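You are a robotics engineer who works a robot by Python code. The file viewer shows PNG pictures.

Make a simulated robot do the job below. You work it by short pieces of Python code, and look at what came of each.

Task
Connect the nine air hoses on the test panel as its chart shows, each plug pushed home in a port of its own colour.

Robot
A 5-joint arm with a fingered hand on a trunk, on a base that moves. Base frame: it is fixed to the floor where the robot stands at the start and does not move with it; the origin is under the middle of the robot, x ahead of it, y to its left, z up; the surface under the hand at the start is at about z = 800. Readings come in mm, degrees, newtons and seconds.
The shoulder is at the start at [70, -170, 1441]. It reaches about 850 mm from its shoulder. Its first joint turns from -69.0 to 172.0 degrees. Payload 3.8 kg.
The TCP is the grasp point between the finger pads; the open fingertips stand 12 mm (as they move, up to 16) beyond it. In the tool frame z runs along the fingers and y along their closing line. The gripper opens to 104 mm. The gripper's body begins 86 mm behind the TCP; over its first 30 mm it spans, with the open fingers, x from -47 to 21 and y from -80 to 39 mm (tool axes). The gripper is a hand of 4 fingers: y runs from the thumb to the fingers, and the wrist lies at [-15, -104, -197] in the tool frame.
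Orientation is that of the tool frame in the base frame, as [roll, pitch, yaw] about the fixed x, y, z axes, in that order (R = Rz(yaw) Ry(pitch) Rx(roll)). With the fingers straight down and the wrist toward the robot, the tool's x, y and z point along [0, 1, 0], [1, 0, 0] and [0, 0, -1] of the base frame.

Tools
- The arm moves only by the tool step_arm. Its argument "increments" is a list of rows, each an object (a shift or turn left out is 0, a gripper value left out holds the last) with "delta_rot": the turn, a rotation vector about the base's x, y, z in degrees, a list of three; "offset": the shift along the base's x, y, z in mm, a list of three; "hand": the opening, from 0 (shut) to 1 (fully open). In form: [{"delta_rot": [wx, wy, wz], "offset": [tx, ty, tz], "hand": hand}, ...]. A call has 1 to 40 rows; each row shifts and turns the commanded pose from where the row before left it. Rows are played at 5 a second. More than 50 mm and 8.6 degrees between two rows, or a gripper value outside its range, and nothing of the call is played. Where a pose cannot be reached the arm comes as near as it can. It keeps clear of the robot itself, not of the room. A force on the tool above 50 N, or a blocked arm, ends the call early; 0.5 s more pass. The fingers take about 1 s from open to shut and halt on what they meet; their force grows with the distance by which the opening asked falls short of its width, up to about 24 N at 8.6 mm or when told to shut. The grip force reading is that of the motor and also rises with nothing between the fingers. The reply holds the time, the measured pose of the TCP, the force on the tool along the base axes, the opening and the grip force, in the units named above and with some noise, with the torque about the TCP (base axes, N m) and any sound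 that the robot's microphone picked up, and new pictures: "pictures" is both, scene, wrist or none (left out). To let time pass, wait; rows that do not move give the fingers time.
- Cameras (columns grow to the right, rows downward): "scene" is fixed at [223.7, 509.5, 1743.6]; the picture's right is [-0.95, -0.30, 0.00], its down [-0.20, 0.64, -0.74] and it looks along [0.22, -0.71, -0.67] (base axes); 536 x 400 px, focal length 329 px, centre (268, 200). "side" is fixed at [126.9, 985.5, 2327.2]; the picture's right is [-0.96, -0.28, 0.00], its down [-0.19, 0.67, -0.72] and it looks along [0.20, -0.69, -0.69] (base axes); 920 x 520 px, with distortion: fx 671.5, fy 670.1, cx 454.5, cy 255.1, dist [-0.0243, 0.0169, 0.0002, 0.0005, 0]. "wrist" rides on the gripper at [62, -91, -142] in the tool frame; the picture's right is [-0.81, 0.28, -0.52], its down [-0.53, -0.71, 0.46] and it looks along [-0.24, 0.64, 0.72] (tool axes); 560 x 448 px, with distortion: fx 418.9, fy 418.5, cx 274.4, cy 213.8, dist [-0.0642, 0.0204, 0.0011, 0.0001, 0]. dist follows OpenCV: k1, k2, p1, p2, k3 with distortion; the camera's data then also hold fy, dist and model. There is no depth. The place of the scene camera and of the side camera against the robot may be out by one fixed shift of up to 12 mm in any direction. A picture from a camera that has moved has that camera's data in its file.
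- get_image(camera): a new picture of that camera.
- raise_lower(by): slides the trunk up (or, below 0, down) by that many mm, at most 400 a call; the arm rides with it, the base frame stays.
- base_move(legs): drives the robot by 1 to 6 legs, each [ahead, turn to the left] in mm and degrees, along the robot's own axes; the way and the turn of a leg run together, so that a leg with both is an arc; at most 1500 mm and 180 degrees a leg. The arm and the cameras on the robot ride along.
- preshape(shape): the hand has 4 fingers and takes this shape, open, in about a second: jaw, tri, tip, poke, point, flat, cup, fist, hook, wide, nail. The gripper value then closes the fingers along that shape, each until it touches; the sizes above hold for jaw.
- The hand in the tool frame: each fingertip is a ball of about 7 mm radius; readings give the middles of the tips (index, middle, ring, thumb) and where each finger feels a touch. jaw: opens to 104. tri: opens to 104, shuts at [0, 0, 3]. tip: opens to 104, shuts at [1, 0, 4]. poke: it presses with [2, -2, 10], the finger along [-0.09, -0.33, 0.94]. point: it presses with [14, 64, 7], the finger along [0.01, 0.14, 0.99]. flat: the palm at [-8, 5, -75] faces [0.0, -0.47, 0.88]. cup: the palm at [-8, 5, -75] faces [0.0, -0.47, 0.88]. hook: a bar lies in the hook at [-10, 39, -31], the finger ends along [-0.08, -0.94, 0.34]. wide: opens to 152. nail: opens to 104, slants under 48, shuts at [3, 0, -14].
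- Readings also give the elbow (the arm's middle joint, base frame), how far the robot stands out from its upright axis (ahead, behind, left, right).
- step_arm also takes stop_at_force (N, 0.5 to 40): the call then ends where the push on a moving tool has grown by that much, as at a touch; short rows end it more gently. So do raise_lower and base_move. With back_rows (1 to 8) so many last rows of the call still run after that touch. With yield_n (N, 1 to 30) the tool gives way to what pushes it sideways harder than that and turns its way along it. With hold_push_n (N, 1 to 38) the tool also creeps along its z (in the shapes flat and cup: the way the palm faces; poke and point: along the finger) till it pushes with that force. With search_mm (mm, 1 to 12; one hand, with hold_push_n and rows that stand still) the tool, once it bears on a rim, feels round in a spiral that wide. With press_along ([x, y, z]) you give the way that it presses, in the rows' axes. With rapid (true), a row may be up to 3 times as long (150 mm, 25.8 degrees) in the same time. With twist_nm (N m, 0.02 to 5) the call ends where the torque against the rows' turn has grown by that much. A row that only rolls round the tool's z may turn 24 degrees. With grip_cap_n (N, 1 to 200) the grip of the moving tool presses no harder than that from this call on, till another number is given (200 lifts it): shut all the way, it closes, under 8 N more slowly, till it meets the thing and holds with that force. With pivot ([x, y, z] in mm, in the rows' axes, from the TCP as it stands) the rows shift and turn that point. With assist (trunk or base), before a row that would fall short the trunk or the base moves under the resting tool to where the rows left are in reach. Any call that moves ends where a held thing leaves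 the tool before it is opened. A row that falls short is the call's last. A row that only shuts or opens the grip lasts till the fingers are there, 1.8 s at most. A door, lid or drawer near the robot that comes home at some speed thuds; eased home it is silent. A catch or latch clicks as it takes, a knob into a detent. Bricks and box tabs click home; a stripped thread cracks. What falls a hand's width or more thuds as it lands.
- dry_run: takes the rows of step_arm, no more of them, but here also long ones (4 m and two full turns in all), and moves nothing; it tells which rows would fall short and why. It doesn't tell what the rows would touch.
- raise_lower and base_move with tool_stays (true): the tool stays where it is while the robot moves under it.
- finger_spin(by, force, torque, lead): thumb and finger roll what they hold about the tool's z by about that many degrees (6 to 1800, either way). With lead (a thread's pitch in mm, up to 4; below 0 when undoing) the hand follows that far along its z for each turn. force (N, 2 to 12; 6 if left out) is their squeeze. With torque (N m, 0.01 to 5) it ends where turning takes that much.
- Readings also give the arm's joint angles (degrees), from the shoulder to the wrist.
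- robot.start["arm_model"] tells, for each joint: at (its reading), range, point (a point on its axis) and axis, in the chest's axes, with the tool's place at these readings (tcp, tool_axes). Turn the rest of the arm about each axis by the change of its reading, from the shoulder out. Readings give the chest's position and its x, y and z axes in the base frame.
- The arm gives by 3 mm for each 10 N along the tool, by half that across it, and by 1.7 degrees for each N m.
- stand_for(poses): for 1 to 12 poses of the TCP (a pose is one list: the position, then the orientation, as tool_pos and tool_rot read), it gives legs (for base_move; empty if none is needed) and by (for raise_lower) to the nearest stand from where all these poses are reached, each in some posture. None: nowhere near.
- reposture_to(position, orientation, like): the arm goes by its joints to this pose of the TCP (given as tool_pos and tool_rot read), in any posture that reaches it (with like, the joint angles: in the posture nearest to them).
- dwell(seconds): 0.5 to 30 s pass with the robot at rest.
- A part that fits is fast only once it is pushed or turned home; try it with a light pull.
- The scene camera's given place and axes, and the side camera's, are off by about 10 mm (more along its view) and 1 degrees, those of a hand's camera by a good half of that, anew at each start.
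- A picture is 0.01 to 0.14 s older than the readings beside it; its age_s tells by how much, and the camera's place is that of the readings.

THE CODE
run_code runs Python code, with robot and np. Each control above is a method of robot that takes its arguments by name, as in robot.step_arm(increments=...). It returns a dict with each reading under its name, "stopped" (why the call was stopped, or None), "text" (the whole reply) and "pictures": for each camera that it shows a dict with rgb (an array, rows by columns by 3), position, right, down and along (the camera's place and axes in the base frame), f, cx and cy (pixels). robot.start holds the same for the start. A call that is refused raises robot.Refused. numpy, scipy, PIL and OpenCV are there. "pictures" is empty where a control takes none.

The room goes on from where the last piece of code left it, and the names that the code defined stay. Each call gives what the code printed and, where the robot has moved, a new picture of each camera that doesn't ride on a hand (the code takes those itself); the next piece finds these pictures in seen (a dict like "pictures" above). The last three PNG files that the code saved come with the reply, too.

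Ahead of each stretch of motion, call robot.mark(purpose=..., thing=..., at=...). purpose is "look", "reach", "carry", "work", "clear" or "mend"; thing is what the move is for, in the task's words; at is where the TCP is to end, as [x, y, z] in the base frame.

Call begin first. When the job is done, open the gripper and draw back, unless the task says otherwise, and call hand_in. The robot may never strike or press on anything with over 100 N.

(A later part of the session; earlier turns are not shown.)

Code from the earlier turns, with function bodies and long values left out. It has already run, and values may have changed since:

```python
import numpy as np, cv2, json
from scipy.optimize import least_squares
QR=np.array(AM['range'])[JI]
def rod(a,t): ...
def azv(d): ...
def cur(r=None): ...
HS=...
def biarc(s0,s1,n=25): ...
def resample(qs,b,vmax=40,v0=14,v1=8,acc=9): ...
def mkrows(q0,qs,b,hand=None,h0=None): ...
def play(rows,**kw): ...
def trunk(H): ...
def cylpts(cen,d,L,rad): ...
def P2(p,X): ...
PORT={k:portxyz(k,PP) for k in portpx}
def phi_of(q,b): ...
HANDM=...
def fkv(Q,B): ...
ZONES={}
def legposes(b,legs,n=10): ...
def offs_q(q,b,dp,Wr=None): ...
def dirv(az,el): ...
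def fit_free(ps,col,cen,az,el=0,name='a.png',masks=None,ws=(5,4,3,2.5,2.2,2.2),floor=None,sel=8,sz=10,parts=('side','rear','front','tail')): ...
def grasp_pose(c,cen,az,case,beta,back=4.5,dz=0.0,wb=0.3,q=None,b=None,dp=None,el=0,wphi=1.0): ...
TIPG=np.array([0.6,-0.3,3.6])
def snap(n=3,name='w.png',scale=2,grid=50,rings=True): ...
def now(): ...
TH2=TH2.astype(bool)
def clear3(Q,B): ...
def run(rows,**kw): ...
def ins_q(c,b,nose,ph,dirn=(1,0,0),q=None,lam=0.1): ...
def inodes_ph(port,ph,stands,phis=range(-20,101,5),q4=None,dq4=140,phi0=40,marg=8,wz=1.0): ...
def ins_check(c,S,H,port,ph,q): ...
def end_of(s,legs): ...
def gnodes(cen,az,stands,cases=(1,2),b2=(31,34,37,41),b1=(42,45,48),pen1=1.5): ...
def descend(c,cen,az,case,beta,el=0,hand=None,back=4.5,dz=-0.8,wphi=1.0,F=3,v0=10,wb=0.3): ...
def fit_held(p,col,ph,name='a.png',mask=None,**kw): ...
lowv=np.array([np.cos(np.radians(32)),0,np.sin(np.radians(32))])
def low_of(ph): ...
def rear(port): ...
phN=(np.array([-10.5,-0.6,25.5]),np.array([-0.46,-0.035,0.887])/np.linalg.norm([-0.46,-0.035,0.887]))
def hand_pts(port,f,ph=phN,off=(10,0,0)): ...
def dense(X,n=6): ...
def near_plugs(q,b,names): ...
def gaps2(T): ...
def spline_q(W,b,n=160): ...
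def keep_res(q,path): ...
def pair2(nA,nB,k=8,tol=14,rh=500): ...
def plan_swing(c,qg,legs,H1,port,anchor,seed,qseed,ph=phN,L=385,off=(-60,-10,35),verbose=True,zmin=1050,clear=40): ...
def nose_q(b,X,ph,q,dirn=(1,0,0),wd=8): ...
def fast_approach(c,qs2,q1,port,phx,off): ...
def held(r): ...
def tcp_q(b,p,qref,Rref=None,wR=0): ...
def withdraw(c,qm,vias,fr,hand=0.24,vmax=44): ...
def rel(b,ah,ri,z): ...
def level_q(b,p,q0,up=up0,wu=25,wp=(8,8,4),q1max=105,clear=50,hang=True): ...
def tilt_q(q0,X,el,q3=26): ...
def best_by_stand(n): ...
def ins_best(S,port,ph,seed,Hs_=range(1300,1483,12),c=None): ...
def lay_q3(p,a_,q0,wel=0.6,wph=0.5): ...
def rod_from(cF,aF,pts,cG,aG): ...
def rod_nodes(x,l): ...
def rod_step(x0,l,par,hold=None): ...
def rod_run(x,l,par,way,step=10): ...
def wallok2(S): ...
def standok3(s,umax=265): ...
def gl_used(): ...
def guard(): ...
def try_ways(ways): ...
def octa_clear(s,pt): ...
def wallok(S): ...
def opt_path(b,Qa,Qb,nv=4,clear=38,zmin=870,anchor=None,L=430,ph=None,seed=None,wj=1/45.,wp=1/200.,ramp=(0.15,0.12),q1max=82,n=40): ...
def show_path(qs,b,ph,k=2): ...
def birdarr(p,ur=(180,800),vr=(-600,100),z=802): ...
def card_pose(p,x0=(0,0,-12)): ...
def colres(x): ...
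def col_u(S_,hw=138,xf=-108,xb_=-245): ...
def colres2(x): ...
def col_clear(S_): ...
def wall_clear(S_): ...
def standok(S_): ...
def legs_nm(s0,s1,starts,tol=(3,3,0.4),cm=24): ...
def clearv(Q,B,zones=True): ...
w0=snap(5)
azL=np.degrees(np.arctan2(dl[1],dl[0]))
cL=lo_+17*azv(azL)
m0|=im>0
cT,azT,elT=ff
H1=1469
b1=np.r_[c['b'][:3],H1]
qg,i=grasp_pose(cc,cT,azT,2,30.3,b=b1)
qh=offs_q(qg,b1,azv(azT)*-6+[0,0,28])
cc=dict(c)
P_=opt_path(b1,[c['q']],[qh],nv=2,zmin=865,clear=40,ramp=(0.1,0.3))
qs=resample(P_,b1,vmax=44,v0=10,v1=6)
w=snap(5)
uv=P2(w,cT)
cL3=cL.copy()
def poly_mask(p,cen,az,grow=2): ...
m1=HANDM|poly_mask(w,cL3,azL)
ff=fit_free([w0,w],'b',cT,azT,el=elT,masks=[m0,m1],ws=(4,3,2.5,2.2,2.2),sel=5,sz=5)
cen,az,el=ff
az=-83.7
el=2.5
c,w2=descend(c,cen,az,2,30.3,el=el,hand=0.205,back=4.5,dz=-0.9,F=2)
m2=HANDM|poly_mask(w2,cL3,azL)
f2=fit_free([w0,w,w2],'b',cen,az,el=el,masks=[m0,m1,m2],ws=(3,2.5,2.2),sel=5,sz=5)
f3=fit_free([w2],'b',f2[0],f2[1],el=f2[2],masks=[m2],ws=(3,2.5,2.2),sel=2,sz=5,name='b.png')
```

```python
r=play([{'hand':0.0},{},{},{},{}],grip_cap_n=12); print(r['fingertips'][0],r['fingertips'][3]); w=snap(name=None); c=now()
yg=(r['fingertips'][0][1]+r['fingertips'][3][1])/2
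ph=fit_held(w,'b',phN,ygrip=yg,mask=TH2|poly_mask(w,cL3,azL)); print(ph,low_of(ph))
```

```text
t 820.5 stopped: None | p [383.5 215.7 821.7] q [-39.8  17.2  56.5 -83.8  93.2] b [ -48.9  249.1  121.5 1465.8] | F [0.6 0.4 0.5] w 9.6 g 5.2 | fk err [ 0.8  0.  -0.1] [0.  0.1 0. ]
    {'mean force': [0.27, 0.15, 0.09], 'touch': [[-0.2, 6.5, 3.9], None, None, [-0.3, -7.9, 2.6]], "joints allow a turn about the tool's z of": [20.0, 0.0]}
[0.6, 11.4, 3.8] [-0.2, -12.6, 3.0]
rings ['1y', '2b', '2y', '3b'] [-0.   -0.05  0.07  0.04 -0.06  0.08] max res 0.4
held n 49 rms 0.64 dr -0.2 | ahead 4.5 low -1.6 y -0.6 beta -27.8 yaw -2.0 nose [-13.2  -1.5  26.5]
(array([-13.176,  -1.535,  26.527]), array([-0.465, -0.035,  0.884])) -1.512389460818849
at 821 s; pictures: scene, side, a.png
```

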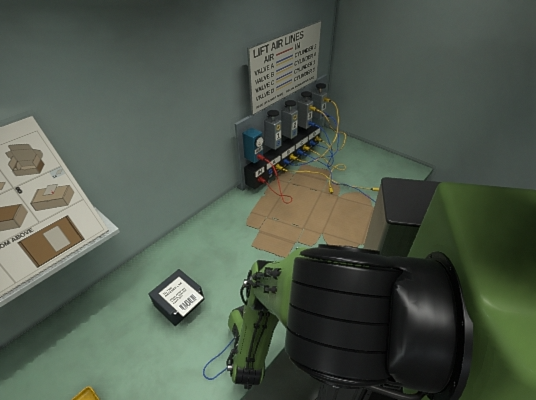

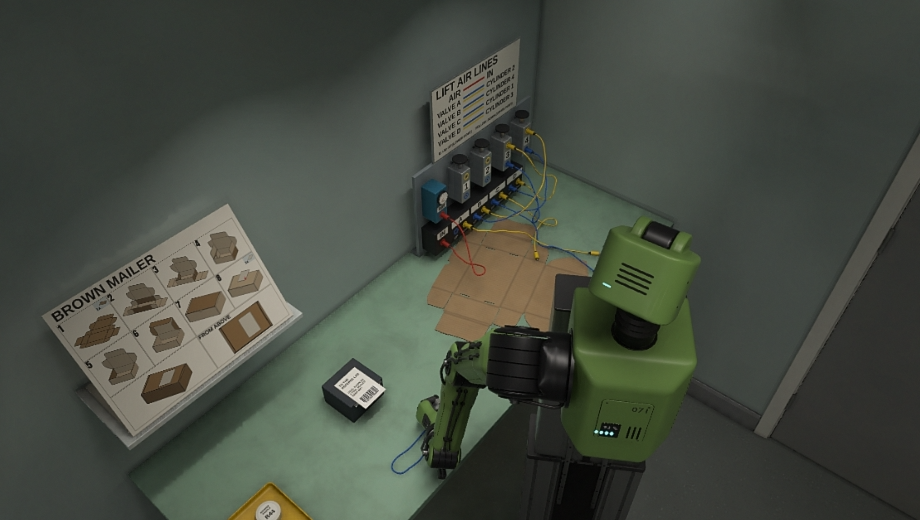

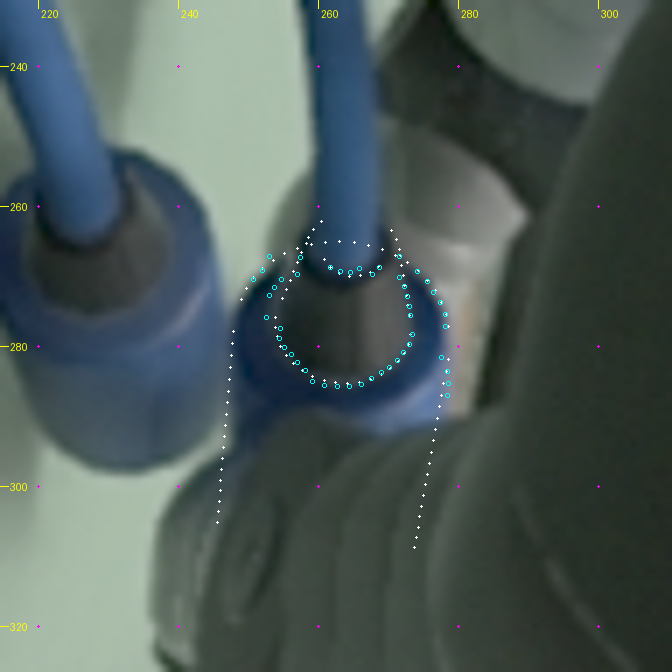

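```python
phx=(ph[0]+[0.3,0.5,0],ph[1]); stA=np.array([(u,v,ps) for u in range(-40,261,20) for v in range(-480,181,20) for ps in range(-20,111,5)],float); stA=stA[standok(stA)]; print(len(stA))
n2b=inodes_ph('2b',phN,stA); nAb=inodes_ph('Ab',phx,stA,phis=range(20,41,5))
def hz_phi(port):
    o=[]
    for f_ in range(10,101,10):
        P_,r_=hand_pts(port,f_); bx=np.array([v_ for k_,v_ in ZONES.items()],float); d=np.maximum(bx[:,0]-P_[:,None],P_[:,None]-bx[:,1]); dd=np.linalg.norm(np.maximum(d,0),axis=-1)-r_[:,None]; i_,j_=np.unravel_index(dd.argmin(),dd.shape); o.append('%d:%d(%s)'%(f_,dd.min(),list(ZONES)[j_]))
    print(port,' '.join(o))
for p_ in('2b','2y','1b','1y'): hz_phi(p_)
for th in(172,185,197):
    X=np.r_[rear('Ab')[:2]+425*azv(th)[:2],809.5]; n=gnodes(X,th,stA,cases=(2,),b2=(30,)); print(th,X.round(),None if n is None else len(n['S']))
    if n is not None: pair2(n,n2b,k=3)
```

```text
10118
2b 10:32(h3y_2) 20:47(h3y_2) 30:61(h3y_0) 40:70(h3y_0) 50:71(hB2_16) 60:64(hB2_18) 70:57(hB2_18) 80:51(hB2_16) 90:45(hB2_16) 100:40(hB2_16)
2y 10:52(h3y_0) 20:61(h3y_0) 30:71(h3y_0) 40:81(h3y_0) 50:87(h3y_0) 60:94(h3y_0) 70:100(h3y_0) 80:106(p3y) 90:105(p3y) 100:101(p3y)
1b 10:73(hR_0) 20:69(hR_0) 30:61(pAIR) 40:53(pAIR) 50:45(hR_2) 60:38(hR_2) 70:32(hR_2) 80:30(hR_2) 90:27(hR_2) 100:19(hR_2)
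1y 10:107(pAIR) 20:104(pAIR) 30:100(hR_0) 40:95(hR_0) 50:90(hR_0) 60:82(pAIR) 70:74(pAIR) 80:67(hR_0) 90:61(hR_0) 100:56(hR_0)
172 [ 315. -235.  810.] 25
2.04 [220. 100.  20.] 1468.0 [ -17.   19.   58. -106.   90.] 30 0.6 leg -63.0 0.0 swing 63.0 | [160.  80.  20.] 1452.0 [ -19.   54.   70.  -25. -102.] 90 0.8 [-0.08  0.04 -0.02 -0.54 -0.84 -0.07]
2.04 [220. 100.  20.] 1468.0 [ -17.   19.   58. -106.   90.] 30 0.6 leg -108.0 5.0 swing 64.0 | [120.  60.  25.] 1468.0 [ -15.   52.   61.  -23. -103.] 90 0.8 [-0.07  0.04 -0.03 -0.56 -0.82 -0.11]
2.06 [200. 100.  20.] 1468.0 [ -14.   19.   56. -106.   89.] 30 0.7 leg -44.0 0.0 swing 44.0 | [160.  80.  20.] 1452.0 [ -19.   54.   70.  -25. -102.] 90 0.8 [-0.08  0.04 -0.02 -0.54 -0.84 -0.07]
185 [ 312. -332.  810.] 160
1.62 [120. -60.  35.] 1476.0 [ -12.   17.   53. -106.   91.] 30 0.5 leg 0.0 -5.0 swing 44.0 | [120. -60.  30.] 1468.0 [-25.  54.  82. -36. -86.] 80 0.8 [-0.07  0.02 -0.03 -0.39 -0.92 -0.01]
1.72 [140. -60.  35.] 1476.0 [ -15.   16.   56. -107.   92.] 30 0.4 leg 0.0 -10.0 swing 87.0 | [140. -60.  25.] 1468.0 [-21.  49.  85. -39. -95.] 80 0.7 [-0.06  0.03 -0.04 -0.49 -0.86 -0.14]
1.8 [120. -60.  35.] 1476.0 [ -12.   17.   53. -106.   91.] 30 0.5 leg -28.0 0.0 swing 28.0 | [100. -80.  35.] 1460.0 [-30.  58.  82. -37. -77.] 80 0.9 [-0.07  0.   -0.03 -0.29 -0.95  0.12]
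197 [ 329. -419.  810.] 464
1.82 [ 120. -160.   45.] 1468.0 [ -19.   17.   61. -107.   91.] 30 0.4 leg -57.0 0.0 swing 57.0 | [  80. -200.   45.] 1460.0 [-33.  58.  90. -47. -64.] 75 1.0 [-0.06 -0.   -0.05 -0.18 -0.97  0.16]
1.84 [ 100. -160.   45.] 1468.0 [ -16.   19.   58. -106.   90.] 30 0.6 leg -28.0 0.0 swing 28.0 | [  80. -180.   45.] 1460.0 [-36.  61.  88. -44. -60.] 75 1.0 [-0.07 -0.01 -0.04 -0.11 -0.97  0.23]
1.87 [  60. -160.   45.] 1468.0 [ -10.   21.   51. -105.   87.] 30 1.0 leg 0.0 0.0 swing 0.0 | [  60. -160.   45.] 1468.0 [-30.  57.  80. -43. -70.] 80 0.9 [-0.06  0.01 -0.05 -0.26 -0.95  0.15]
at 821 s; pictures: none, as the robot has not moved
```

```python
cand=[(d,t) for d in np.arange(-680,-439,10.) for t in np.arange(-80,-29,2.)]; st8=np.array([end_of(c['b'][:3],[l]) for l in cand]); ok=standok(st8); st8=st8[ok]; cand=[l for l,k_ in zip(cand,ok) if k_]
n=inodes_ph('Ab',phx,st8,phis=range(20,46,5)); idx=[int(np.argmin(abs(st8-s).sum(1))) for s in n['S']]; tot=n['cs']+abs(n['H']-1466)/200+0.05*np.maximum(12-n['hz'],0)+0.03*np.maximum(60-n['Q'][:,2],0)
for j in np.argsort(tot)[:10]: print(cand[idx[j]],n['S'][j].round(),n['H'][j],n['Q'][j].round(),n['x'][j],n['cs'][j].round(2),n['hz'][j].round(),n['nv'][j].round(2))
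print('any stand'); tot=nAb['cs']+abs(nAb['H']-1466)/200+0.05*np.maximum(12-nAb['hz'],0)+0.03*np.maximum(60-nAb['Q'][:,2],0)+biarc(c['b'][:3],nAb['S'],12)[0]
for j in np.argsort(tot)[:10]: print(tot[j].round(2),nAb['S'][j].round(),nAb['H'][j],nAb['Q'][j].round(),nAb['x'][j],nAb['cs'][j].round(2),nAb['hz'][j].round(),biarc(c['b'][:3],nAb['S'][j:j+1],12)[1].round())
```

```text
(np.float64(-660.0), np.float64(-54.0)) [   1. -385.   67.] 1428.0 [-10.  43.  60. -17. -40.] 30 0.83 14.0 [ 0.08  0.02  0.01 -0.15  0.94  0.3 ]
(np.float64(-670.0), np.float64(-54.0)) [   1. -394.   67.] 1428.0 [ -8.  43.  60. -18. -41.] 30 0.84 14.0 [ 0.08  0.01  0.02 -0.13  0.94  0.31]
(np.float64(-680.0), np.float64(-54.0)) [   2. -404.   67.] 1436.0 [ -6.  41.  57. -17. -44.] 30 0.86 14.0 [ 0.07  0.01  0.02 -0.1   0.93  0.35]
(np.float64(-610.0), np.float64(-56.0)) [ -13. -336.   65.] 1404.0 [-17.  49.  63.  -9. -30.] 25 0.83 16.0 [ 0.1   0.04 -0.02 -0.29  0.93  0.24]
(np.float64(-560.0), np.float64(-56.0)) [ -16. -288.   65.] 1412.0 [-21.  51.  60.  -8. -30.] 30 0.88 14.0 [ 0.11  0.04 -0.03 -0.28  0.94  0.17]
(np.float64(-680.0), np.float64(-52.0)) [  14. -405.   69.] 1364.0 [-21.  54.  80. -30. -25.] 30 0.65 14.0 [ 0.07  0.04  0.02 -0.36  0.93  0.07]
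(np.float64(-570.0), np.float64(-56.0)) [ -16. -298.   65.] 1396.0 [-23.  53.  65. -11. -27.] 30 0.82 14.0 [ 0.1   0.05 -0.02 -0.33  0.94  0.11]
(np.float64(-660.0), np.float64(-56.0)) [ -10. -384.   65.] 1396.0 [-12.  47.  64. -10. -30.] 20 0.84 18.0 [ 0.09  0.04 -0.01 -0.28  0.9   0.33]
(np.float64(-620.0), np.float64(-56.0)) [ -13. -345.   65.] 1380.0 [-20.  53.  70. -14. -26.] 25 0.77 16.0 [ 0.1   0.05 -0.01 -0.35  0.92  0.16]
(np.float64(-580.0), np.float64(-56.0)) [ -15. -307.   65.] 1380.0 [-25.  56.  70. -15. -24.] 30 0.79 14.0 [ 0.1   0.06 -0.02 -0.38  0.93  0.06]
any stand
3.35 [  20. -280.   60.] 1428.0 [-18.  46.  66. -11. -39.] 30 0.89 14.0 [[-397.  -31. -160.  -31.]]
3.37 [ -20. -280.   65.] 1396.0 [-24.  54.  63.  -9. -27.] 30 0.87 14.0 [[ -79.   -8. -473.  -48.]]
3.4 [  40. -180.   55.] 1452.0 [-21.  45.  58.   2. -42.] 30 1.11 14.0 [[-353.  -25. -103.  -41.]]
3.4 [   0. -240.   60.] 1396.0 [-25.  54.  68.  -9. -30.] 30 0.92 14.0 [[-360.  -33. -154.  -28.]]
3.41 [ -20. -240.   65.] 1404.0 [-26.  54.  61.  -8. -28.] 35 1.02 11.0 [[-454.  -50.  -56.   -6.]]
3.42 [   0. -320.   65.] 1444.0 [-13.  44.  56.  -8. -40.] 30 0.9 14.0 [[-472.  -42. -121.  -15.]]
3.43 [  40. -220.   55.] 1428.0 [-22.  46.  69.  -8. -40.] 30 0.96 14.0 [[-430.  -33.  -64.  -33.]]
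3.47 [ -40. -320.   70.] 1380.0 [-25.  57.  62. -10. -20.] 30 0.8 14.0 [[-176.  -25. -410.  -26.]]
3.48 [ -20. -320.   70.] 1388.0 [-27.  56.  67. -18. -24.] 35 0.83 11.0 [[-126.  -17. -461.  -35.]]
3.49 [  20. -180.   55.] 1404.0 [-27.  53.  67.  -4. -33.] 30 1.06 14.0 [[-317.  -25. -139.  -41.]]
at 821 s; pictures: none, as the robot has not moved
```

```python
def ph_rot(ph,db):
    Rr=rod(np.array([0,1.,0]),np.radians(-db)); return (TIPG+Rr@(ph[0]-TIPG),Rr@ph[1])
for S_,H,sd_ in(((20,-280,60),1428,[-18,46,66,-11,-39]),((60,-280,52),1420,[-18,44,75,-18,-45]),((100,-260,42),1440,[-15,35,78,-18,-62]),((140,-240,32),1460,[-8,25,75,-18,-85]),((100,-300,45),1460,[-5,30,70,-15,-68])):
    print(S_,col_clear(np.array(S_,float)).round(),biarc(c['b'][:3],np.array([S_],float),12))
    for db in(0,3,6): ins_check(c,S_,H,'Ab',ph_rot(phx,db),sd_)
```

```text
(20, -280, 60) 139.0 (array([2.271]), array([[-396.525,  -30.726, -159.688,  -30.746]]))
1428 [-20.  43.  76. -30. -49.] [-18.  45.  67. -14. -41.] [-15.  45.  59.  -3. -37.] e 0.02 0.05 phi 43.5 24.9 dir [ 0.4 -1.4] [ 0.  -0.1] [-0.1  0.4] clear [28.0, 16.0, 126.0, 228.0]
1428 [-22.  45.  75. -21. -37.] [-19.  46.  65.  -6. -32.] [-15.  46.  55.   8. -27.] e 0.04 0.05 phi 32.6 14.2 dir [ 0.1 -0.5] [-0.1  0.3] [-0.2  0.4] clear [27.0, 11.0, 114.0, 231.0]
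1428 [-24.  47.  73. -12. -27.] [-20.  47.  62.   2. -24.] [-14.  46.  49.  19. -20.] e 0.07 0.08 phi 23.5 4.1 dir [ 0.1 -0.3] [-0.2  0.5] [-0.4  0.5] clear [27.0, 7.0, 102.0, 232.0]
(60, -280, 52) 119.0 (array([2.557]), array([[-513.742,  -34.726,  -41.686,  -34.746]]))
1420 [-21.  39.  84. -21. -47.] [-16.  39.  76. -16. -48.] [-14.  40.  67.   3. -38.] e 0.09 0.1 phi 28.1 12.7 dir [ 0.6 -1.4] [-0.4  0.7] [-0.5  0.7] clear [28.0, 10.0, 101.0, 207.0]
1420 [-22.  41.  82. -14. -39.] [-18.  41.  72.  -1. -34.] [-14.  40.  60.  17. -27.] e 0.12 0.1 phi 20.1 -0.5 dir [ 0.2 -0.4] [-0.5  0.8] [-0.6  0.5] clear [27.0, 4.0, 85.0, 210.0]
1420 [-23.  42.  79.  -3. -29.] [-18.  41.  67.  10. -25.] [-12.  40.  54.  27. -19.] e 0.15 0.63 phi 9.9 -9.7 dir [ 0.2 -0.3] [-0.8  0.9] [-1.3  0.6] clear [27.0, 1.0, 71.0, 211.0]
(100, -260, 42) 100.0 (array([3.257]), array([[-592.595,  -39.726,   69.236,  -39.746]]))
1440 [-13.  26.  84. -28. -73.] [ -8.  26.  79. -30. -77.] [ -4.  26.  75. -32. -81.] e 0.02 0.01 phi 35.8 43.8 dir [ 0.1 -0.1] [-0.1  0.2] [-0.   0.1] clear [28.0, 8.0, 115.0, 159.0]
1440 [-12.  25.  85. -34. -74.] [ -6.  25.  79. -36. -78.] [ -3.  25.  76. -37. -81.] e 0.02 0.01 phi 38.5 45.0 dir [ 0.1 -0.1] [-0.1  0.2] [-0.  0.] clear [27.0, 6.0, 108.0, 157.0]
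1440 [-10.  25.  86. -39. -74.] [ -4.  25.  79. -40. -78.] [ -1.  25.  75. -41. -80.] e 0.02 0.0 phi 40.6 46.1 dir [ 0.  -0.1] [-0.1  0.2] [-0.  0.] clear [27.0, 1.0, 102.0, 155.0]
(140, -240, 32) 80.0 (array([3.608]), array([[-625.432,  -41.667,  139.445,  -47.806]]))
1460 [-10.  15.  83. -28. -91.] [ -5.  16.  78. -29. -93.] [ -2.  16.  75. -29. -95.] e 0.0 0.0 phi 39.3 43.4 dir [ 0. -0.] [-0.  0.] [-0.  0.] clear [28.0, 9.0, 115.0, 119.0]
1460 [ -9.  15.  84. -32. -90.] [ -4.  16.  79. -33. -92.] [ -1.  16.  75. -33. -93.] e 0.0 0.0 phi 39.4 43.3 dir [ 0. -0.] [-0.  0.] [-0.  0.] clear [27.0, 8.0, 110.0, 118.0]
1460 [ -8.  15.  84. -36. -88.] [ -3.  15.  79. -37. -90.] [  0.  16.  75. -37. -92.] e 0.0 0.0 phi 39.6 43.2 dir [ 0. -0.] [-0.  0.] [-0.  0.] clear [27.0, 4.0, 106.0, 117.0]
(100, -300, 45) 101.0 (array([3.268]), array([[-614.951,  -38.226,   45.915,  -38.246]]))
1460 [-12.  25.  78. -17. -66.] [ -6.  24.  73. -22. -72.] [ -3.  24.  70. -24. -75.] e 0.01 0.01 phi 26.8 36.8 dir [ 0.2 -0.3] [-0.1  0.1] [-0.1  0.1] clear [28.0, 12.0, 127.0, 154.0]
1460 [-11.  24.  80. -25. -68.] [ -5.  24.  74. -28. -73.] [ -1.  24.  70. -30. -76.] e 0.02 0.01 phi 31.0 39.0 dir [ 0.1 -0.1] [-0.1  0.1] [-0.   0.1] clear [27.0, 10.0, 120.0, 152.0]
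1460 [ -9.  23.  80. -32. -69.] [ -3.  23.  74. -34. -73.] [  0.  24.  70. -35. -76.] e 0.02 0.01 phi 34.3 40.8 dir [ 0.1 -0.1] [-0.1  0.1] [-0.  0.] clear [27.0, 7.0, 112.0, 150.0]
at 821 s; pictures: none, as the robot has not moved
```

```python
for lg_,H in(((-690,-50),1350),((-700,-48),1350),((-700,-46),1350),((-720,-46),1380),((-660,-48),1350),((-700,-48),1400)):
    S_=end_of(c['b'][:3],[lg_]); Pp=legposes(c['b'],[lg_])[:,:3]; print(lg_,S_.round(),col_clear(Pp).min().round(),wall_clear(Pp).min().round())
    for db in(0,5): ins_check(c,S_,H,'Ab',ph_rot(phx,db),[-28,58,82,-35,-18])
```

```text
(-690, -50) [  26. -415.   71.] 9.0 138.0
1350 [-26.  54.  92. -46. -26.] [-26.  56.  86. -38. -22.] [-25.  57.  82. -32. -20.] e 0.0 0.01 phi 38.3 30.7 dir [-0.  -0.2] [0. 0.] [0.  0.1] clear [28.0, 15.0, 118.0, 265.0]
1350 [-31.  59.  92. -39. -11.] [-29.  60.  86. -31.  -9.] [-28.  60.  81. -25.  -7.] e 0.02 0.01 phi 28.2 22.1 dir [-0.  -0.1] [0.  0.2] [0. 0.] clear [27.0, 14.0, 117.0, 274.0]
(-700, -48) [  40. -425.   73.] 1.0 130.0
1350 [-27.  54.  94. -51. -26.] [-27.  57.  89. -42. -21.] [-27.  57.  85. -37. -19.] e 0.0 0.01 phi 41.0 33.7 dir [-0.  -0.2] [-0. -0.] [0.  0.1] clear [28.0, 14.0, 122.0, 266.0]
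1350 [-33.  59.  95. -43.  -9.] [-32.  60.  89. -35.  -7.] [-30.  61.  84. -30.  -6.] e 0.01 0.0 phi 30.5 25.1 dir [-0.  -0.1] [0.  0.1] [0. 0.] clear [27.0, 12.0, 121.0, 276.0]
(-700, -46) [  52. -425.   75.] -6.0 130.0
1350 [-30.  55.  96. -55. -24.] [-31.  58.  91. -46. -18.] [-31.  59.  87. -41. -17.] e 0.01 0.01 phi 43.7 37.0 dir [-0.  -0.2] [-0.  -0.1] [0. 0.] clear [28.0, 12.0, 127.0, 270.0]
1350 [-36.  61.  97. -47.  -7.] [-36.  62.  91. -40.  -4.] [-35.  63.  87. -35.  -3.] e 0.01 0.0 phi 33.4 28.7 dir [-0. -0.] [0.  0.1] [0. 0.] clear [27.0, 11.0, 124.0, 281.0]
(-720, -46) [  54. -444.   75.] -10.0 112.0
1380 [-19.  45.  89. -59. -42.] [-21.  49.  84. -48. -33.] [-20.  50.  80. -43. -32.] e 0.06 0.01 phi 50.8 40.7 dir [ 0.2 -1.6] [ 0.  -0.5] [-0.   0.1] clear [28.0, 10.0, 123.0, 242.0]
1380 [-26.  50.  91. -47. -21.] [-26.  53.  85. -39. -17.] [-25.  54.  81. -33. -15.] e 0.01 0.01 phi 35.2 27.8 dir [ 0.  -0.2] [0.  0.1] [0.  0.1] clear [27.0, 11.0, 124.0, 254.0]
(-660, -48) [  34. -386.   73.] 8.0 169.0
1350 [-35.  59.  95. -49. -20.] [-34.  61.  89. -41. -16.] [-33.  61.  85. -36. -15.] e 0.01 0.0 phi 43.8 37.6 dir [-0.  -0.1] [-0.  -0.1] [0. 0.] clear [28.0, 12.0, 128.0, 276.0]
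1350 [-40.  64.  95. -43.  -5.] [-39.  65.  89. -35.  -3.] [-37.  65.  85. -30.  -2.] e 0.0 0.0 phi 34.8 29.9 dir [-0. -0.] [0. 0.] [0. 0.] clear [27.0, 10.0, 134.0, 286.0]
(-700, -48) [  40. -425.   73.] 1.0 130.0
1400 [-19.  45.  84. -48. -40.] [-17.  46.  77. -42. -39.] [-15.  46.  73. -39. -40.] e 0.09 0.01 phi 45.3 42.4 dir [ 0.4 -2.4] [ 0.1 -0.8] [-0.   0.1] clear [28.0, 10.0, 120.0, 234.0]
1400 [-22.  47.  84. -42. -27.] [-22.  49.  78. -32. -23.] [-21.  50.  73. -26. -20.] e 0.02 0.01 phi 35.6 26.5 dir [ 0.  -0.2] [-0.   0.1] [-0.   0.1] clear [27.0, 12.0, 125.0, 244.0]
at 821 s; pictures: none, as the robot has not moved
```

```python
def hang_info(Q,B,ph):
    Q=np.atleast_2d(Q); B=np.broadcast_to(np.atleast_2d(B),(len(Q),4)); p,R,P=fkv(Q,B); a=R@ph[1]; rr=p+R@ph[0]-44*a; ah=a*[1,1,0]; Hp=rr-40*ah-[0,0,0]; Hp[:,2]=rr[:,2]-25*a[:,2]+ (22*np.linalg.norm(ah,axis=1))   # top of the hanging line; its low end is 480 below
    h=np.array(HS,float)[8:]; Cc=p[:,None]+np.einsum('nij,kj->nki',R,h[:,:3]); ts=np.linspace(0.2,1,5)
    Cc=np.concatenate([Cc,P[:,3,None]+(P[:,2]-P[:,3])[:,None]*ts[None,:,None],P[:,2,None]+(P[:,1]-P[:,2])[:,None]*np.array([.3,.6])[None,:,None]],1); rad=np.r_[h[:,3],46+18*ts,60,60]
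    dz=np.maximum(Cc[...,2]-(rr[:,2,None]-50),0); d=np.sqrt(((Cc[...,:2]-Hp[:,None,:2])**2).sum(-1)+dz**2)-rad
    return Hp,d.min(1),a,(R@lowv)[:,2],p
rng=np.random.default_rng(0); Qr=rng.uniform([-62,0,30,-110,-160],[100,100,140,110,160],(600000,5)); sAb=np.array([5,-410,74.]); bE=np.r_[sAb,1466]
p_,R_,P_=fkv(Qr,np.tile(bE,(len(Qr),1))); m_=(p_[:,2]>1270)&(p_[:,2]<1350)&(np.linalg.norm(p_[:,:2]-[350,-380],axis=1)<130); Qs=Qr[m_]; print(len(Qs))
Hp,dh,a_,lz,p_=hang_info(Qs,bE,phx); env,slf,_,_=clearv(Qs,bE); m_=(dh>25)&(env>40)&(slf>40)&(a_[:,2]>-0.35)&(lz<0.3); print(m_.sum())
qI,_=ins_q(c,np.r_[sAb,1350],PORT['Ab'],phx,q=[-28,58,82,-35,-18]); print(qI.round())
sc_=np.linalg.norm(Qs-qI,axis=1)+np.linalg.norm(Qs-c['q'],axis=1)+np.linalg.norm(Hp[:,:2]-[335,-375],axis=1)/2
for j in np.argsort(np.where(m_,sc_,1e9))[:14]: print(sc_[j].round(),Qs[j].round(),p_[j].round(),Hp[j].round(),'hose clear',dh[j].round(),'nose',a_[j].round(2),'low',lz[j].round(2),env[j].round(),slf[j].round())
```

```text
1144
254
[-29.  60.  82. -33. -16.]
377.0 [-50.  67. 110. 106.  50.] [ 268. -340. 1280.] [ 313. -371. 1301.] hose clear 42.0 nose [-0.83  0.56  0.02] low 0.02 251.0 107.0
379.0 [-45.  62. 109. 104.  32.] [ 268. -307. 1273.] [ 301. -349. 1286.] hose clear 45.0 nose [-0.62  0.76  0.22] low -0.2 245.0 109.0
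379.0 [-46.  72. 109. 110.  54.] [ 287. -338. 1293.] [ 335. -364. 1315.] hose clear 45.0 nose [-0.89  0.45  0.01] low -0.04 241.0 126.0
380.0 [-59.  90. 112.  99.  25.] [ 265. -323. 1271.] [ 311. -353. 1298.] hose clear 58.0 nose [-0.84  0.53 -0.12] low -0.23 239.0 104.0
381.0 [-53.  67. 113. 103.  44.] [ 252. -340. 1282.] [ 294. -374. 1302.] hose clear 43.0 nose [-0.78  0.62  0.05] low -0.0 251.0 91.0
381.0 [-54.  85. 116.  94.  27.] [ 248. -309. 1278.] [ 291. -343. 1303.] hose clear 57.0 nose [-0.8   0.59 -0.08] low -0.26 246.0 89.0
382.0 [-55.  85. 111. 110.  28.] [ 283. -342. 1297.] [ 330. -371. 1316.] hose clear 50.0 nose [-0.86  0.51  0.06] low -0.2 247.0 122.0
382.0 [-60.  77. 116.  97.  55.] [ 242. -352. 1283.] [ 290. -375. 1311.] hose clear 41.0 nose [-0.9   0.4  -0.17] low 0.21 266.0 83.0
382.0 [-47.  72. 107. 101.  76.] [ 284. -324. 1276.] [ 334. -342. 1307.] hose clear 40.0 nose [-0.92  0.3  -0.23] low 0.3 237.0 122.0
383.0 [-49.  74. 113. 103.  75.] [ 269. -345. 1298.] [ 321. -357. 1327.] hose clear 37.0 nose [-0.96  0.22 -0.16] low 0.29 257.0 109.0
383.0 [-50.  65. 109. 109.  25.] [ 271. -333. 1279.] [ 304. -374. 1290.] hose clear 45.0 nose [-0.63  0.73  0.27] low -0.21 248.0 110.0
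384.0 [-47.  83. 107.  99.  48.] [ 294. -293. 1271.] [ 339. -321. 1302.] hose clear 60.0 nose [-0.83  0.5  -0.25] low -0.13 231.0 137.0
384.0 [-38.  53. 108. 105.  66.] [ 266. -311. 1280.] [ 310. -343. 1297.] hose clear 37.0 nose [-0.82  0.57  0.12] low 0.07 239.0 106.0
384.0 [-43.  60. 111. 106.  76.] [ 265. -340. 1294.] [ 316. -361. 1316.] hose clear 35.0 nose [-0.93  0.36  0.01] low 0.21 250.0 105.0
at 821 s; pictures: none, as the robot has not moved
```

```python
def robust_ins(S_,H,port,ph,seed,dbs=(0,3,6)):
    b_=np.r_[S_[:3],H]; o=[]; q=np.array(seed,float)
    for db in dbs:
        p_=ph_rot(ph,db); q0,e=ins_q(c,b_,PORT[port],p_,q=q); qa_,ea=ins_q(c,b_,PORT[port]+[-22,0,0],p_,q=q0); qb2,eb=ins_q(c,b_,PORT[port]+[16,0,0],p_,q=q0)
        o.append((phi_of(qa_,b_),phi_of(qb2,b_),max(e,ea,eb),clear3(qb2,b_)[1][0],qb2[2]))
    return np.array(o)
out=[]
for j in np.where((nAb['S'][:,1]>=-220))[0]:
    if nAb['cs'][j]<1.5 and (nAb['S'][j,0]%40==0): out.append((j,robust_ins(nAb['S'][j],nAb['H'][j],'Ab',phx,nAb['Q'][j],dbs=(0,5))))
print(len(out))
for v_ in range(-220,61,40):
    o=[(np.ptp(x[:,:2])+20*x[:,2].max()+2*max(8-x[:,3].min(),0),j,x) for j,x in out if v_<=nAb['S'][j,1]<v_+40]
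    for t_,j,x in sorted(o,key=lambda z:z[0])[:3]: print(round(t_),nAb['S'][j],nAb['H'][j],nAb['Q'][j].round(),nAb['cs'][j].round(1),x.round(1).tolist())
```

```text
90
4 [ 200. -220.   30.] 1452.0 [-15.  16.  90. -30. -92.] 0.6 [[37.4, 40.9, 0.0, 10.1, 87.1], [37.9, 41.0, 0.0, 8.1, 88.2]]
16 [ 120. -220.   40.] 1284.0 [-32.  61. 110. -26. -26.] 1.5 [[26.0, 17.2, 0.0, 12.9, 107.1], [18.9, 10.3, 0.0, 10.9, 105.5]]
20 [ 160. -220.   40.] 1436.0 [-20.  29.  90. -26. -69.] 0.8 [[27.1, 37.5, 0.1, 11.4, 87.4], [35.7, 42.4, 0.0, 6.2, 88.8]]
20 [  80. -180.   45.] 1332.0 [-34.  61.  96. -22. -29.] 1.1 [[37.6, 26.7, 0.0, 17.3, 92.7], [28.5, 17.9, 0.0, 15.2, 90.4]]
21 [ 120. -180.   40.] 1324.0 [-33.  58. 103. -22. -32.] 1.2 [[33.3, 21.7, 0.0, 15.4, 99.8], [23.8, 12.9, 0.0, 12.3, 97.4]]
21 [ 160. -160.   35.] 1316.0 [-35.  57. 110. -24. -36.] 1.5 [[33.3, 21.1, 0.0, 15.0, 106.2], [23.7, 12.6, 0.0, 12.1, 104.0]]
23 [ 160. -140.   35.] 1324.0 [-36.  57. 109. -26. -39.] 1.3 [[39.1, 25.8, 0.0, 17.6, 105.1], [28.3, 16.9, 0.0, 14.6, 102.9]]
26 [ 160. -120.   35.] 1332.0 [-37.  58. 107. -27. -42.] 1.3 [[44.8, 30.4, 0.1, 15.4, 103.7], [32.7, 20.8, 0.0, 14.5, 101.5]]
27 [  40. -140.   50.] 1372.0 [-33.  59.  79. -12. -32.] 1.3 [[44.9, 30.4, 0.0, 15.3, 73.9], [33.6, 18.3, 0.0, 15.4, 69.2]]
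38 [200. -80.  35.] 1468.0 [-28.  35.  81. -11. -69.] 1.0 [[29.2, 42.7, 0.1, 9.2, 79.5], [39.4, 48.2, 0.0, -0.6, 82.5]]
42 [  80. -100.   45.] 1396.0 [-32.  54.  79.  -8. -40.] 1.3 [[48.4, 28.5, 0.2, 16.3, 72.9], [32.7, 11.1, 0.1, 11.4, 64.0]]
48 [ 160. -100.   40.] 1468.0 [-27.  38.  75.  -5. -59.] 1.1 [[25.4, 39.9, 0.2, 10.2, 74.0], [38.7, 49.2, 0.0, -1.7, 77.6]]
43 [200. -60.  35.] 1468.0 [-30.  37.  80.  -8. -66.] 1.1 [[27.3, 42.8, 0.1, 9.0, 77.8], [39.3, 49.2, 0.0, -1.7, 81.2]]
44 [200. -40.  35.] 1476.0 [-30.  38.  75.  -4. -66.] 1.1 [[29.1, 44.2, 0.1, 7.6, 73.9], [40.1, 50.2, 0.0, -2.7, 77.5]]
62 [160. -40.  40.] 1476.0 [-29.  41.  66.   6. -56.] 1.2 [[17.9, 41.4, 0.1, 9.6, 65.6], [39.0, 52.0, 0.1, -4.5, 70.9]]
48 [200. -20.  35.] 1476.0 [-31.  39.  73.  -1. -64.] 1.2 [[28.0, 44.6, 0.1, 7.2, 71.7], [40.0, 51.1, 0.0, -3.6, 75.8]]
51 [200.   0.  35.] 1476.0 [-31.  41.  70.   3. -63.] 1.2 [[27.4, 45.1, 0.1, 6.6, 69.3], [39.8, 52.0, 0.0, -4.5, 73.8]]
64 [160.   0.  40.] 1476.0 [-30.  43.  62.   6. -58.] 1.5 [[20.9, 43.6, 0.1, 8.0, 60.7], [39.0, 54.0, 0.1, -6.3, 66.8]]
at 821 s; pictures: none, as the robot has not moved
```

```python
sAb=np.array([130,-140,39.]); print(col_clear(sAb))
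for H in(1310,1335,1360): print(H,robust_ins(sAb,H,'Ab',phx,[-35,58,103,-24,-36]).round(1).tolist())
legs=legs_nm(c['b'],sAb,[[(-520,-40),(170,-42)],[(-600,-60),(250,-22)],[(-200,-30),(-350,-20),(170,-32)]])
bE=np.r_[sAb,1466]; XL=np.array([335,-372.])
p_,R_,P_=fkv(Qr,np.tile(bE,(len(Qr),1))); m_=(p_[:,2]>1260)&(p_[:,2]<1350)&(np.linalg.norm(p_[:,:2]-XL,axis=1)<140); Qs=Qr[m_]; print(len(Qs))
Hp,dh,a_,lz,p_=hang_info(Qs,bE,phx); env,slf,_,_=clearv(Qs,bE); m_=(dh>20)&(env>40)&(slf>40)&(a_[:,2]>-0.4)&(lz<0.4); print(m_.sum())
qI,_=ins_q(c,np.r_[sAb,1335],PORT['Ab'],phx,q=[-35,58,103,-24,-36]); print(qI.round())
sc_=np.linalg.norm(Qs-qI,axis=1)+np.linalg.norm(Qs-c['q'],axis=1)+np.linalg.norm(Hp[:,:2]-XL,axis=1)/1.5
for j in np.argsort(np.where(m_,sc_,1e9))[:10]: print(sc_[j].round(),Qs[j].round(),p_[j].round(),Hp[j].round(),'hose clear',dh[j].round(),'nose',a_[j].round(2),'low',lz[j].round(2),env[j].round(),slf[j].round())
```

```text
50.781320107382726
1310 [[45.6, 35.0, 0.0, 12.8, 105.5], [39.4, 30.3, 0.0, 12.6, 104.7], [34.8, 26.3, 0.0, 10.6, 103.9]]
1335 [[43.4, 30.2, 0.1, 15.5, 99.7], [35.9, 24.3, 0.0, 14.6, 98.5], [30.2, 19.1, 0.0, 14.8, 97.0]]
1360 [[39.8, 23.9, 0.1, 16.5, 92.6], [31.3, 16.4, 0.0, 13.6, 90.3], [24.5, 9.3, 0.0, 10.6, 87.4]]
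9.0 [(-553.6, -43.7), (172.0, -38.77)] [ 129.9 -139.9   39. ] col 24.0 wall 254.0
9.0 [(-553.6, -43.7), (172.0, -38.77)] [ 129.9 -139.9   39. ] col 24.0 wall 254.0
8.9 [(-305.9, -22.74), (-248.7, -33.13), (177.7, -26.61)] [ 129.9 -139.9   39. ] col 24.0 wall 269.0
245
27
[-35.  57. 104. -28. -40.]
423.0 [-60.  57. 117. 108.  60.] [ 324. -257. 1304.] [ 344. -307. 1320.] hose clear 28.0 nose [-0.38  0.91  0.15] low 0.3 258.0 84.0
427.0 [-55.  48. 110. 104.  64.] [ 340. -237. 1268.] [ 353. -290. 1286.] hose clear 27.0 nose [-0.24  0.96  0.1 ] low 0.34 242.0 79.0
428.0 [-62.  49. 122. 108.  60.] [ 302. -253. 1325.] [ 317. -303. 1336.] hose clear 24.0 nose [-0.3   0.91  0.28] low 0.31 269.0 68.0
428.0 [-62.  71. 124. 105.  36.] [ 328. -242. 1331.] [ 346. -292. 1344.] hose clear 37.0 nose [-0.35  0.91  0.21] low 0.04 254.0 75.0
431.0 [-61.  73. 124. 102.  41.] [ 331. -233. 1325.] [ 353. -283. 1342.] hose clear 38.0 nose [-0.42  0.9   0.12] low 0.07 249.0 71.0
431.0 [-60.  73. 122. 102.  44.] [ 335. -232. 1319.] [ 358. -282. 1338.] hose clear 38.0 nose [-0.43  0.9   0.08] low 0.08 244.0 72.0
433.0 [-58.  73. 109. 107.  28.] [ 383. -245. 1269.] [ 394. -298. 1288.] hose clear 47.0 nose [-0.21  0.98  0.06] low -0.12 197.0 113.0
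433.0 [-56.  67. 123. 110.  55.] [ 332. -258. 1337.] [ 359. -303. 1350.] hose clear 34.0 nose [-0.52  0.82  0.22] low 0.11 242.0 90.0
436.0 [-54.  68. 114. 108.  52.] [ 362. -250. 1297.] [ 385. -299. 1316.] hose clear 38.0 nose [-0.43  0.9   0.08] low 0.09 214.0 103.0
436.0 [-50.  61. 118. 110.  41.] [ 353. -237. 1314.] [ 368. -286. 1323.] hose clear 39.0 nose [-0.28  0.91  0.32] low -0.06 220.0 87.0
at 821 s; pictures: none, as the robot has not moved
```

```python
sAb=np.array([5,-410,74.]); H2=1352
print(robust_ins(sAb,H2,'Ab',phx,[-29,60,82,-33,-16]).round(1).tolist())
legs=legs_nm(c['b'],sAb,[[(-150,-25),(-530,-22)]],cm=30)
def hang_q(b,X,z,q0,wq=1/40.):
    q0=np.array(q0,float); lo=QR[:,0]+6; hi=QR[:,1]-8; hi[1]=88
    def res(q):
        Hp,dh,a,lz,p=hang_info(q,b,phx); env,slf,_,_=clearv(q,b); return np.r_[(Hp[0,:2]-X)/3,(p[0,2]-z)/4,(q-q0)*wq,max(40-dh[0],0)/4,max(45-env[0],0)/3,max(45-slf[0],0)/3,max(lz[0]-0.1,0)*8,max(-0.15-a[0,2],0)*8]
    q=least_squares(res,np.clip(q0,lo+.1,hi-.1),bounds=(lo,hi)).x; Hp,dh,a,lz,p=hang_info(q,b,phx); print(q.round(),p[0].round(),'hang',Hp[0,:2].round(),'hose clear',dh.round(),'nose',a[0].round(2),'low',lz.round(2),[float(x[0].round()) for x in clearv(q,b)[:2]]); return q
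bE=np.r_[sAb,1466]; qB=hang_q(bE,(308,-383),1308,[-50,70,110,100,40])
b=c['b']
for X,z,sd_ in(((385,270),1000,[-55,25,110,-95,80]),((385,290),1150,[-55,45,120,-70,60]),((370,340),1290,[-55,70,120,0,50]),((350,400),1310,[-55,70,120,40,50])): hang_q(b,X,z,sd_)
```

```text
[[36.5, 31.3, 0.0, 14.9, 77.0], [31.3, 26.4, 0.0, 13.7, 76.6], [26.9, 22.1, 0.0, 12.8, 75.9]]
7.4 [(-168.5, -17.85), (-509.8, -29.62)] [   5. -410.   74.] col 36.0 wall 145.0
[-55.  77. 116. 107.  45.] [ 259. -358. 1308.] hang [ 308. -383.] hose clear [43.] nose [-0.9   0.43  0.04] low [0.] [264.0, 102.0]
[ -60.   27.   94. -109.   43.] [417. 238. 999.] hang [385. 270.] hose clear [40.] nose [ 0.58 -0.61  0.54] low [-0.6] [129.0, 126.0]
[ -60.   32.   94. -109.  -21.] [ 463.  300. 1041.] hang [413. 293.] hose clear [18.] nose [0.92 0.11 0.38] low [0.31] [131.0, 154.0]
[ -60.   29.   37.  107. -166.] [ 309.  384. 1059.] hang [358. 382.] hose clear [19.] nose [-0.89  0.05  0.45] low [0.26] [151.0, 137.0]
[-60.  36.  53. 107. 164.] [ 260.  430. 1101.] hang [309. 450.] hose clear [-3.] nose [-0.89 -0.36  0.27] low [0.77] [138.0, 173.0]
at 821 s; pictures: none, as the robot has not moved
```

```python
p_,R_,P_=fkv(Qr,np.tile(b,(len(Qr),1)))
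for z0,z1 in((1080,1120),(1180,1220),(1280,1320)):
    m_=(p_[:,2]>z0)&(p_[:,2]<z1)&(np.linalg.norm(p_[:,:2]-[420,420],axis=1)<230); Qs=Qr[m_]
    Hp,dh,a_,lz,pp=hang_info(Qs,b,phx); env,slf,_,_=clearv(Qs,b); m_=(dh>15)&(env>40)&(slf>40)&(a_[:,2]>-0.5)&(lz<0.4)&(Hp[:,0]<490)&(Qs[:,1]<88); print(z0,len(Qs),m_.sum())
    sc_=np.linalg.norm(Qs-qB,axis=1)+np.linalg.norm(Qs-c['q'],axis=1)+np.linalg.norm(Hp[:,:2]-[400,400],axis=1)/5
    for j in np.argsort(np.where(m_,sc_,1e9))[:5]: print('  ',sc_[j].round(),Qs[j].round(),pp[j].round(),Hp[j].round(),'hose clear',dh[j].round(),'nose',a_[j].round(2),'low',lz[j].round(2),env[j].round(),slf[j].round())
```

```text
1080 323 69
   313.0 [-58.  58.  63. 109.  12.] [ 235.  544. 1098.] [ 275.  510. 1131.] hose clear 76.0 nose [-0.74  0.59 -0.3 ] low -0.46 191.0 261.0
   340.0 [ -57.   68.  100. -105.   67.] [ 491.  620. 1088.] [ 446.  646. 1097.] hose clear 60.0 nose [ 0.83 -0.48  0.28] low -0.94 181.0 289.0
   349.0 [-60.  67.  41. 109.  -6.] [ 355.  607. 1093.] [ 387.  567. 1127.] hose clear 88.0 nose [-0.58  0.73 -0.36] low -0.83 91.0 285.0
   351.0 [ -47.   61.   92. -109.   32.] [ 499.  595. 1098.] [ 460.  615. 1093.] hose clear 42.0 nose [ 0.74 -0.37  0.57] low -0.71 173.0 272.0
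   353.0 [-54.  66.  98. -96.  17.] [ 493.  632. 1083.] [ 446.  629. 1082.] hose clear 40.0 nose [0.86 0.06 0.5 ] low -0.56 178.0 284.0
1180 23 0
   385.0 [ -55.   53.   51. -106.   -6.] [ 647.  402. 1219.] [ 629.  399. 1189.] hose clear 20.0 nose [0.32 0.04 0.95] low 0.14 21.0 244.0
   367.0 [ -44.   50.   38. -109.   16.] [ 622.  367. 1192.] [ 620.  383. 1161.] hose clear 26.0 nose [ 0.04 -0.3   0.95] low -0.23 31.0 233.0
   431.0 [ -62.   48.   62. -106.  -49.] [ 638.  372. 1197.] [ 597.  350. 1195.] hose clear -12.0 nose [0.74 0.41 0.54] low 0.78 36.0 224.0
   460.0 [ -31.   57.   42. -108.  -64.] [ 617.  529. 1194.] [ 574.  521. 1189.] hose clear 0.0 nose [0.8  0.14 0.59] low 0.62 57.0 262.0
   378.0 [ -46.   55.   48. -108.    0.] [ 628.  441. 1193.] [ 612.  449. 1162.] hose clear 24.0 nose [ 0.28 -0.16  0.95] low -0.09 40.0 250.0
1280 0 0
at 821 s; pictures: none, as the robot has not moved
```

```python
Qr=rng.uniform([-62,0,30,-110,-60],[60,90,140,110,120],(900000,5))
for lg_ in((-170,-18),(-240,-24)):
  bM=np.r_[end_of(b[:3],[lg_]),1466]; print(lg_,bM.round(),'B hang at',hang_info(qB,bM,phx)[0].round()); p_,R_,P_=fkv(Qr,np.tile(bM,(len(Qr),1)))
  for z0,z1 in((1030,1070),(1130,1170),(1210,1250),(1280,1320)):
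    m_=(p_[:,2]>z0)&(p_[:,2]<z1)&(np.linalg.norm(p_[:,:2]-[385,217],axis=1)<200); Qs=Qr[m_]
    Hp,dh,a_,lz,pp=hang_info(Qs,bM,phx); env,slf,_,_=clearv(Qs,bM); m_=(dh>15)&(env>40)&(slf>40)&(a_[:,2]>-0.6)&(lz<0.4)&(Hp[:,0]<490)&(Hp[:,0]>310); print(z0,len(Qs),m_.sum())
    sc_=np.linalg.norm(Qs-qB,axis=1)+np.linalg.norm(Qs-c['q'],axis=1)+np.linalg.norm(Hp[:,:2]-[385,217],axis=1)/5
    for j in np.argsort(np.where(m_,sc_,1e9))[:min(3,m_.sum())]: print('  ',sc_[j].round(),Qs[j].round(),pp[j].round(),Hp[j].round(),'hose clear',dh[j].round(),'nose',a_[j].round(2),'low',lz[j].round(2),env[j].round(),slf[j].round())
```

```text
(-170, -18) [  16.   93.  103. 1466.] B hang at [[ 266.  265. 1328.]]
1030 2758 1071
   252.0 [-56.  56.  78.  86.  35.] [ 305.  321. 1066.] [ 332.  285. 1107.] hose clear 79.0 nose [-0.51  0.64 -0.57] low -0.17 168.0 254.0
   255.0 [-57.  48.  67.  99.  48.] [ 331.  255. 1065.] [ 361.  224. 1106.] hose clear 68.0 nose [-0.58  0.57 -0.59] low 0.11 175.0 224.0
   255.0 [-55.  45.  69.  91.  40.] [ 315.  277. 1037.] [ 339.  240. 1078.] hose clear 74.0 nose [-0.45  0.66 -0.59] low -0.02 165.0 212.0
1130 952 226
   248.0 [-60.  59.  84.  95.  65.] [ 281.  276. 1132.] [ 325.  263. 1172.] hose clear 54.0 nose [-0.81  0.23 -0.54] low 0.38 180.0 197.0
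   248.0 [-58.  63.  84.  97.  56.] [ 286.  302. 1141.] [ 329.  285. 1181.] hose clear 60.0 nose [-0.8   0.3  -0.51] low 0.2 155.0 205.0
   249.0 [-57.  60.  84.  97.  58.] [ 282.  294. 1137.] [ 325.  276. 1176.] hose clear 57.0 nose [-0.81  0.31 -0.5 ] low 0.25 168.0 201.0
1210 480 40
   256.0 [-52.  72.  90. 108.  50.] [ 277.  319. 1212.] [ 328.  308. 1244.] hose clear 54.0 nose [-0.94  0.2  -0.28] low 0.03 162.0 184.0
   259.0 [-58.  78.  91. 109.  63.] [ 287.  300. 1225.] [ 337.  304. 1261.] hose clear 49.0 nose [-0.92 -0.09 -0.38] low 0.29 157.0 184.0
   260.0 [-62.  89.  97. 107.  51.] [ 270.  304. 1243.] [ 319.  312. 1279.] hose clear 54.0 nose [-0.91 -0.16 -0.38] low 0.15 157.0 170.0
1280 287 2
   289.0 [-41.  85.  95. 108.  84.] [ 273.  360. 1284.] [ 318.  377. 1322.] hose clear 52.0 nose [-0.82 -0.33 -0.46] low 0.31 156.0 201.0
   306.0 [-34.  88.  96. 109.  92.] [ 272.  378. 1318.] [ 313.  400. 1357.] hose clear 56.0 nose [-0.75 -0.41 -0.52] low 0.31 157.0 211.0
(-240, -24) [  31.   24.   97. 1466.] B hang at [[ 298.  170. 1328.]]
1030 7486 2546
   237.0 [-54.  56.  86.  77.  35.] [ 310.  257. 1068.] [ 332.  218. 1108.] hose clear 80.0 nose [-0.42  0.71 -0.57] low -0.2 207.0 246.0
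   238.0 [-54.  53.  84.  75.  37.] [ 310.  250. 1052.] [ 330.  211. 1093.] hose clear 79.0 nose [-0.38  0.71 -0.6 ] low -0.15 206.0 242.0
   239.0 [-47.  52.  81.  71.  42.] [ 321.  305. 1048.] [ 338.  265. 1089.] hose clear 80.0 nose [-0.34  0.73 -0.6 ] low -0.16 182.0 240.0
1130 3789 1202
   232.0 [-55.  75.  94.  87.  53.] [ 285.  258. 1165.] [ 326.  240. 1205.] hose clear 70.0 nose [-0.76  0.31 -0.56] low 0.05 166.0 186.0
   233.0 [-53.  71.  91.  93.  50.] [ 298.  251. 1167.] [ 340.  228. 1205.] hose clear 65.0 nose [-0.79  0.4  -0.47] low 0.0 165.0 192.0
   233.0 [-57.  68.  89.  90.  63.] [ 304.  230. 1146.] [ 345.  214. 1187.] hose clear 62.0 nose [-0.77  0.27 -0.58] low 0.25 183.0 196.0
1210 2543 604
   236.0 [-51.  76. 101.  96.  59.] [ 263.  236. 1232.] [ 313.  227. 1267.] hose clear 55.0 nose [-0.92  0.14 -0.36] low 0.12 190.0 143.0
   237.0 [-47.  72.  99. 105.  48.] [ 274.  238. 1244.] [ 326.  222. 1272.] hose clear 53.0 nose [-0.95  0.28 -0.16] low -0.07 184.0 153.0
   238.0 [-45.  69.  96.  98.  51.] [ 271.  265. 1221.] [ 319.  244. 1252.] hose clear 57.0 nose [-0.89  0.37 -0.26] low -0.06 178.0 166.0
1280 1992 329
   242.0 [-43.  81. 105. 107.  48.] [ 266.  240. 1289.] [ 320.  234. 1316.] hose clear 56.0 nose [-0.99  0.08 -0.13] low -0.16 186.0 147.0
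   242.0 [-61.  82. 112. 108.  48.] [ 262.  168. 1292.] [ 316.  170. 1317.] hose clear 42.0 nose [-0.99 -0.05 -0.09] low 0.13 218.0 120.0
   246.0 [-46.  88. 105. 102.  59.] [ 268.  247. 1280.] [ 319.  250. 1315.] hose clear 59.0 nose [-0.93 -0.06 -0.36] low 0.02 174.0 153.0
at 821 s; pictures: none, as the robot has not moved
```

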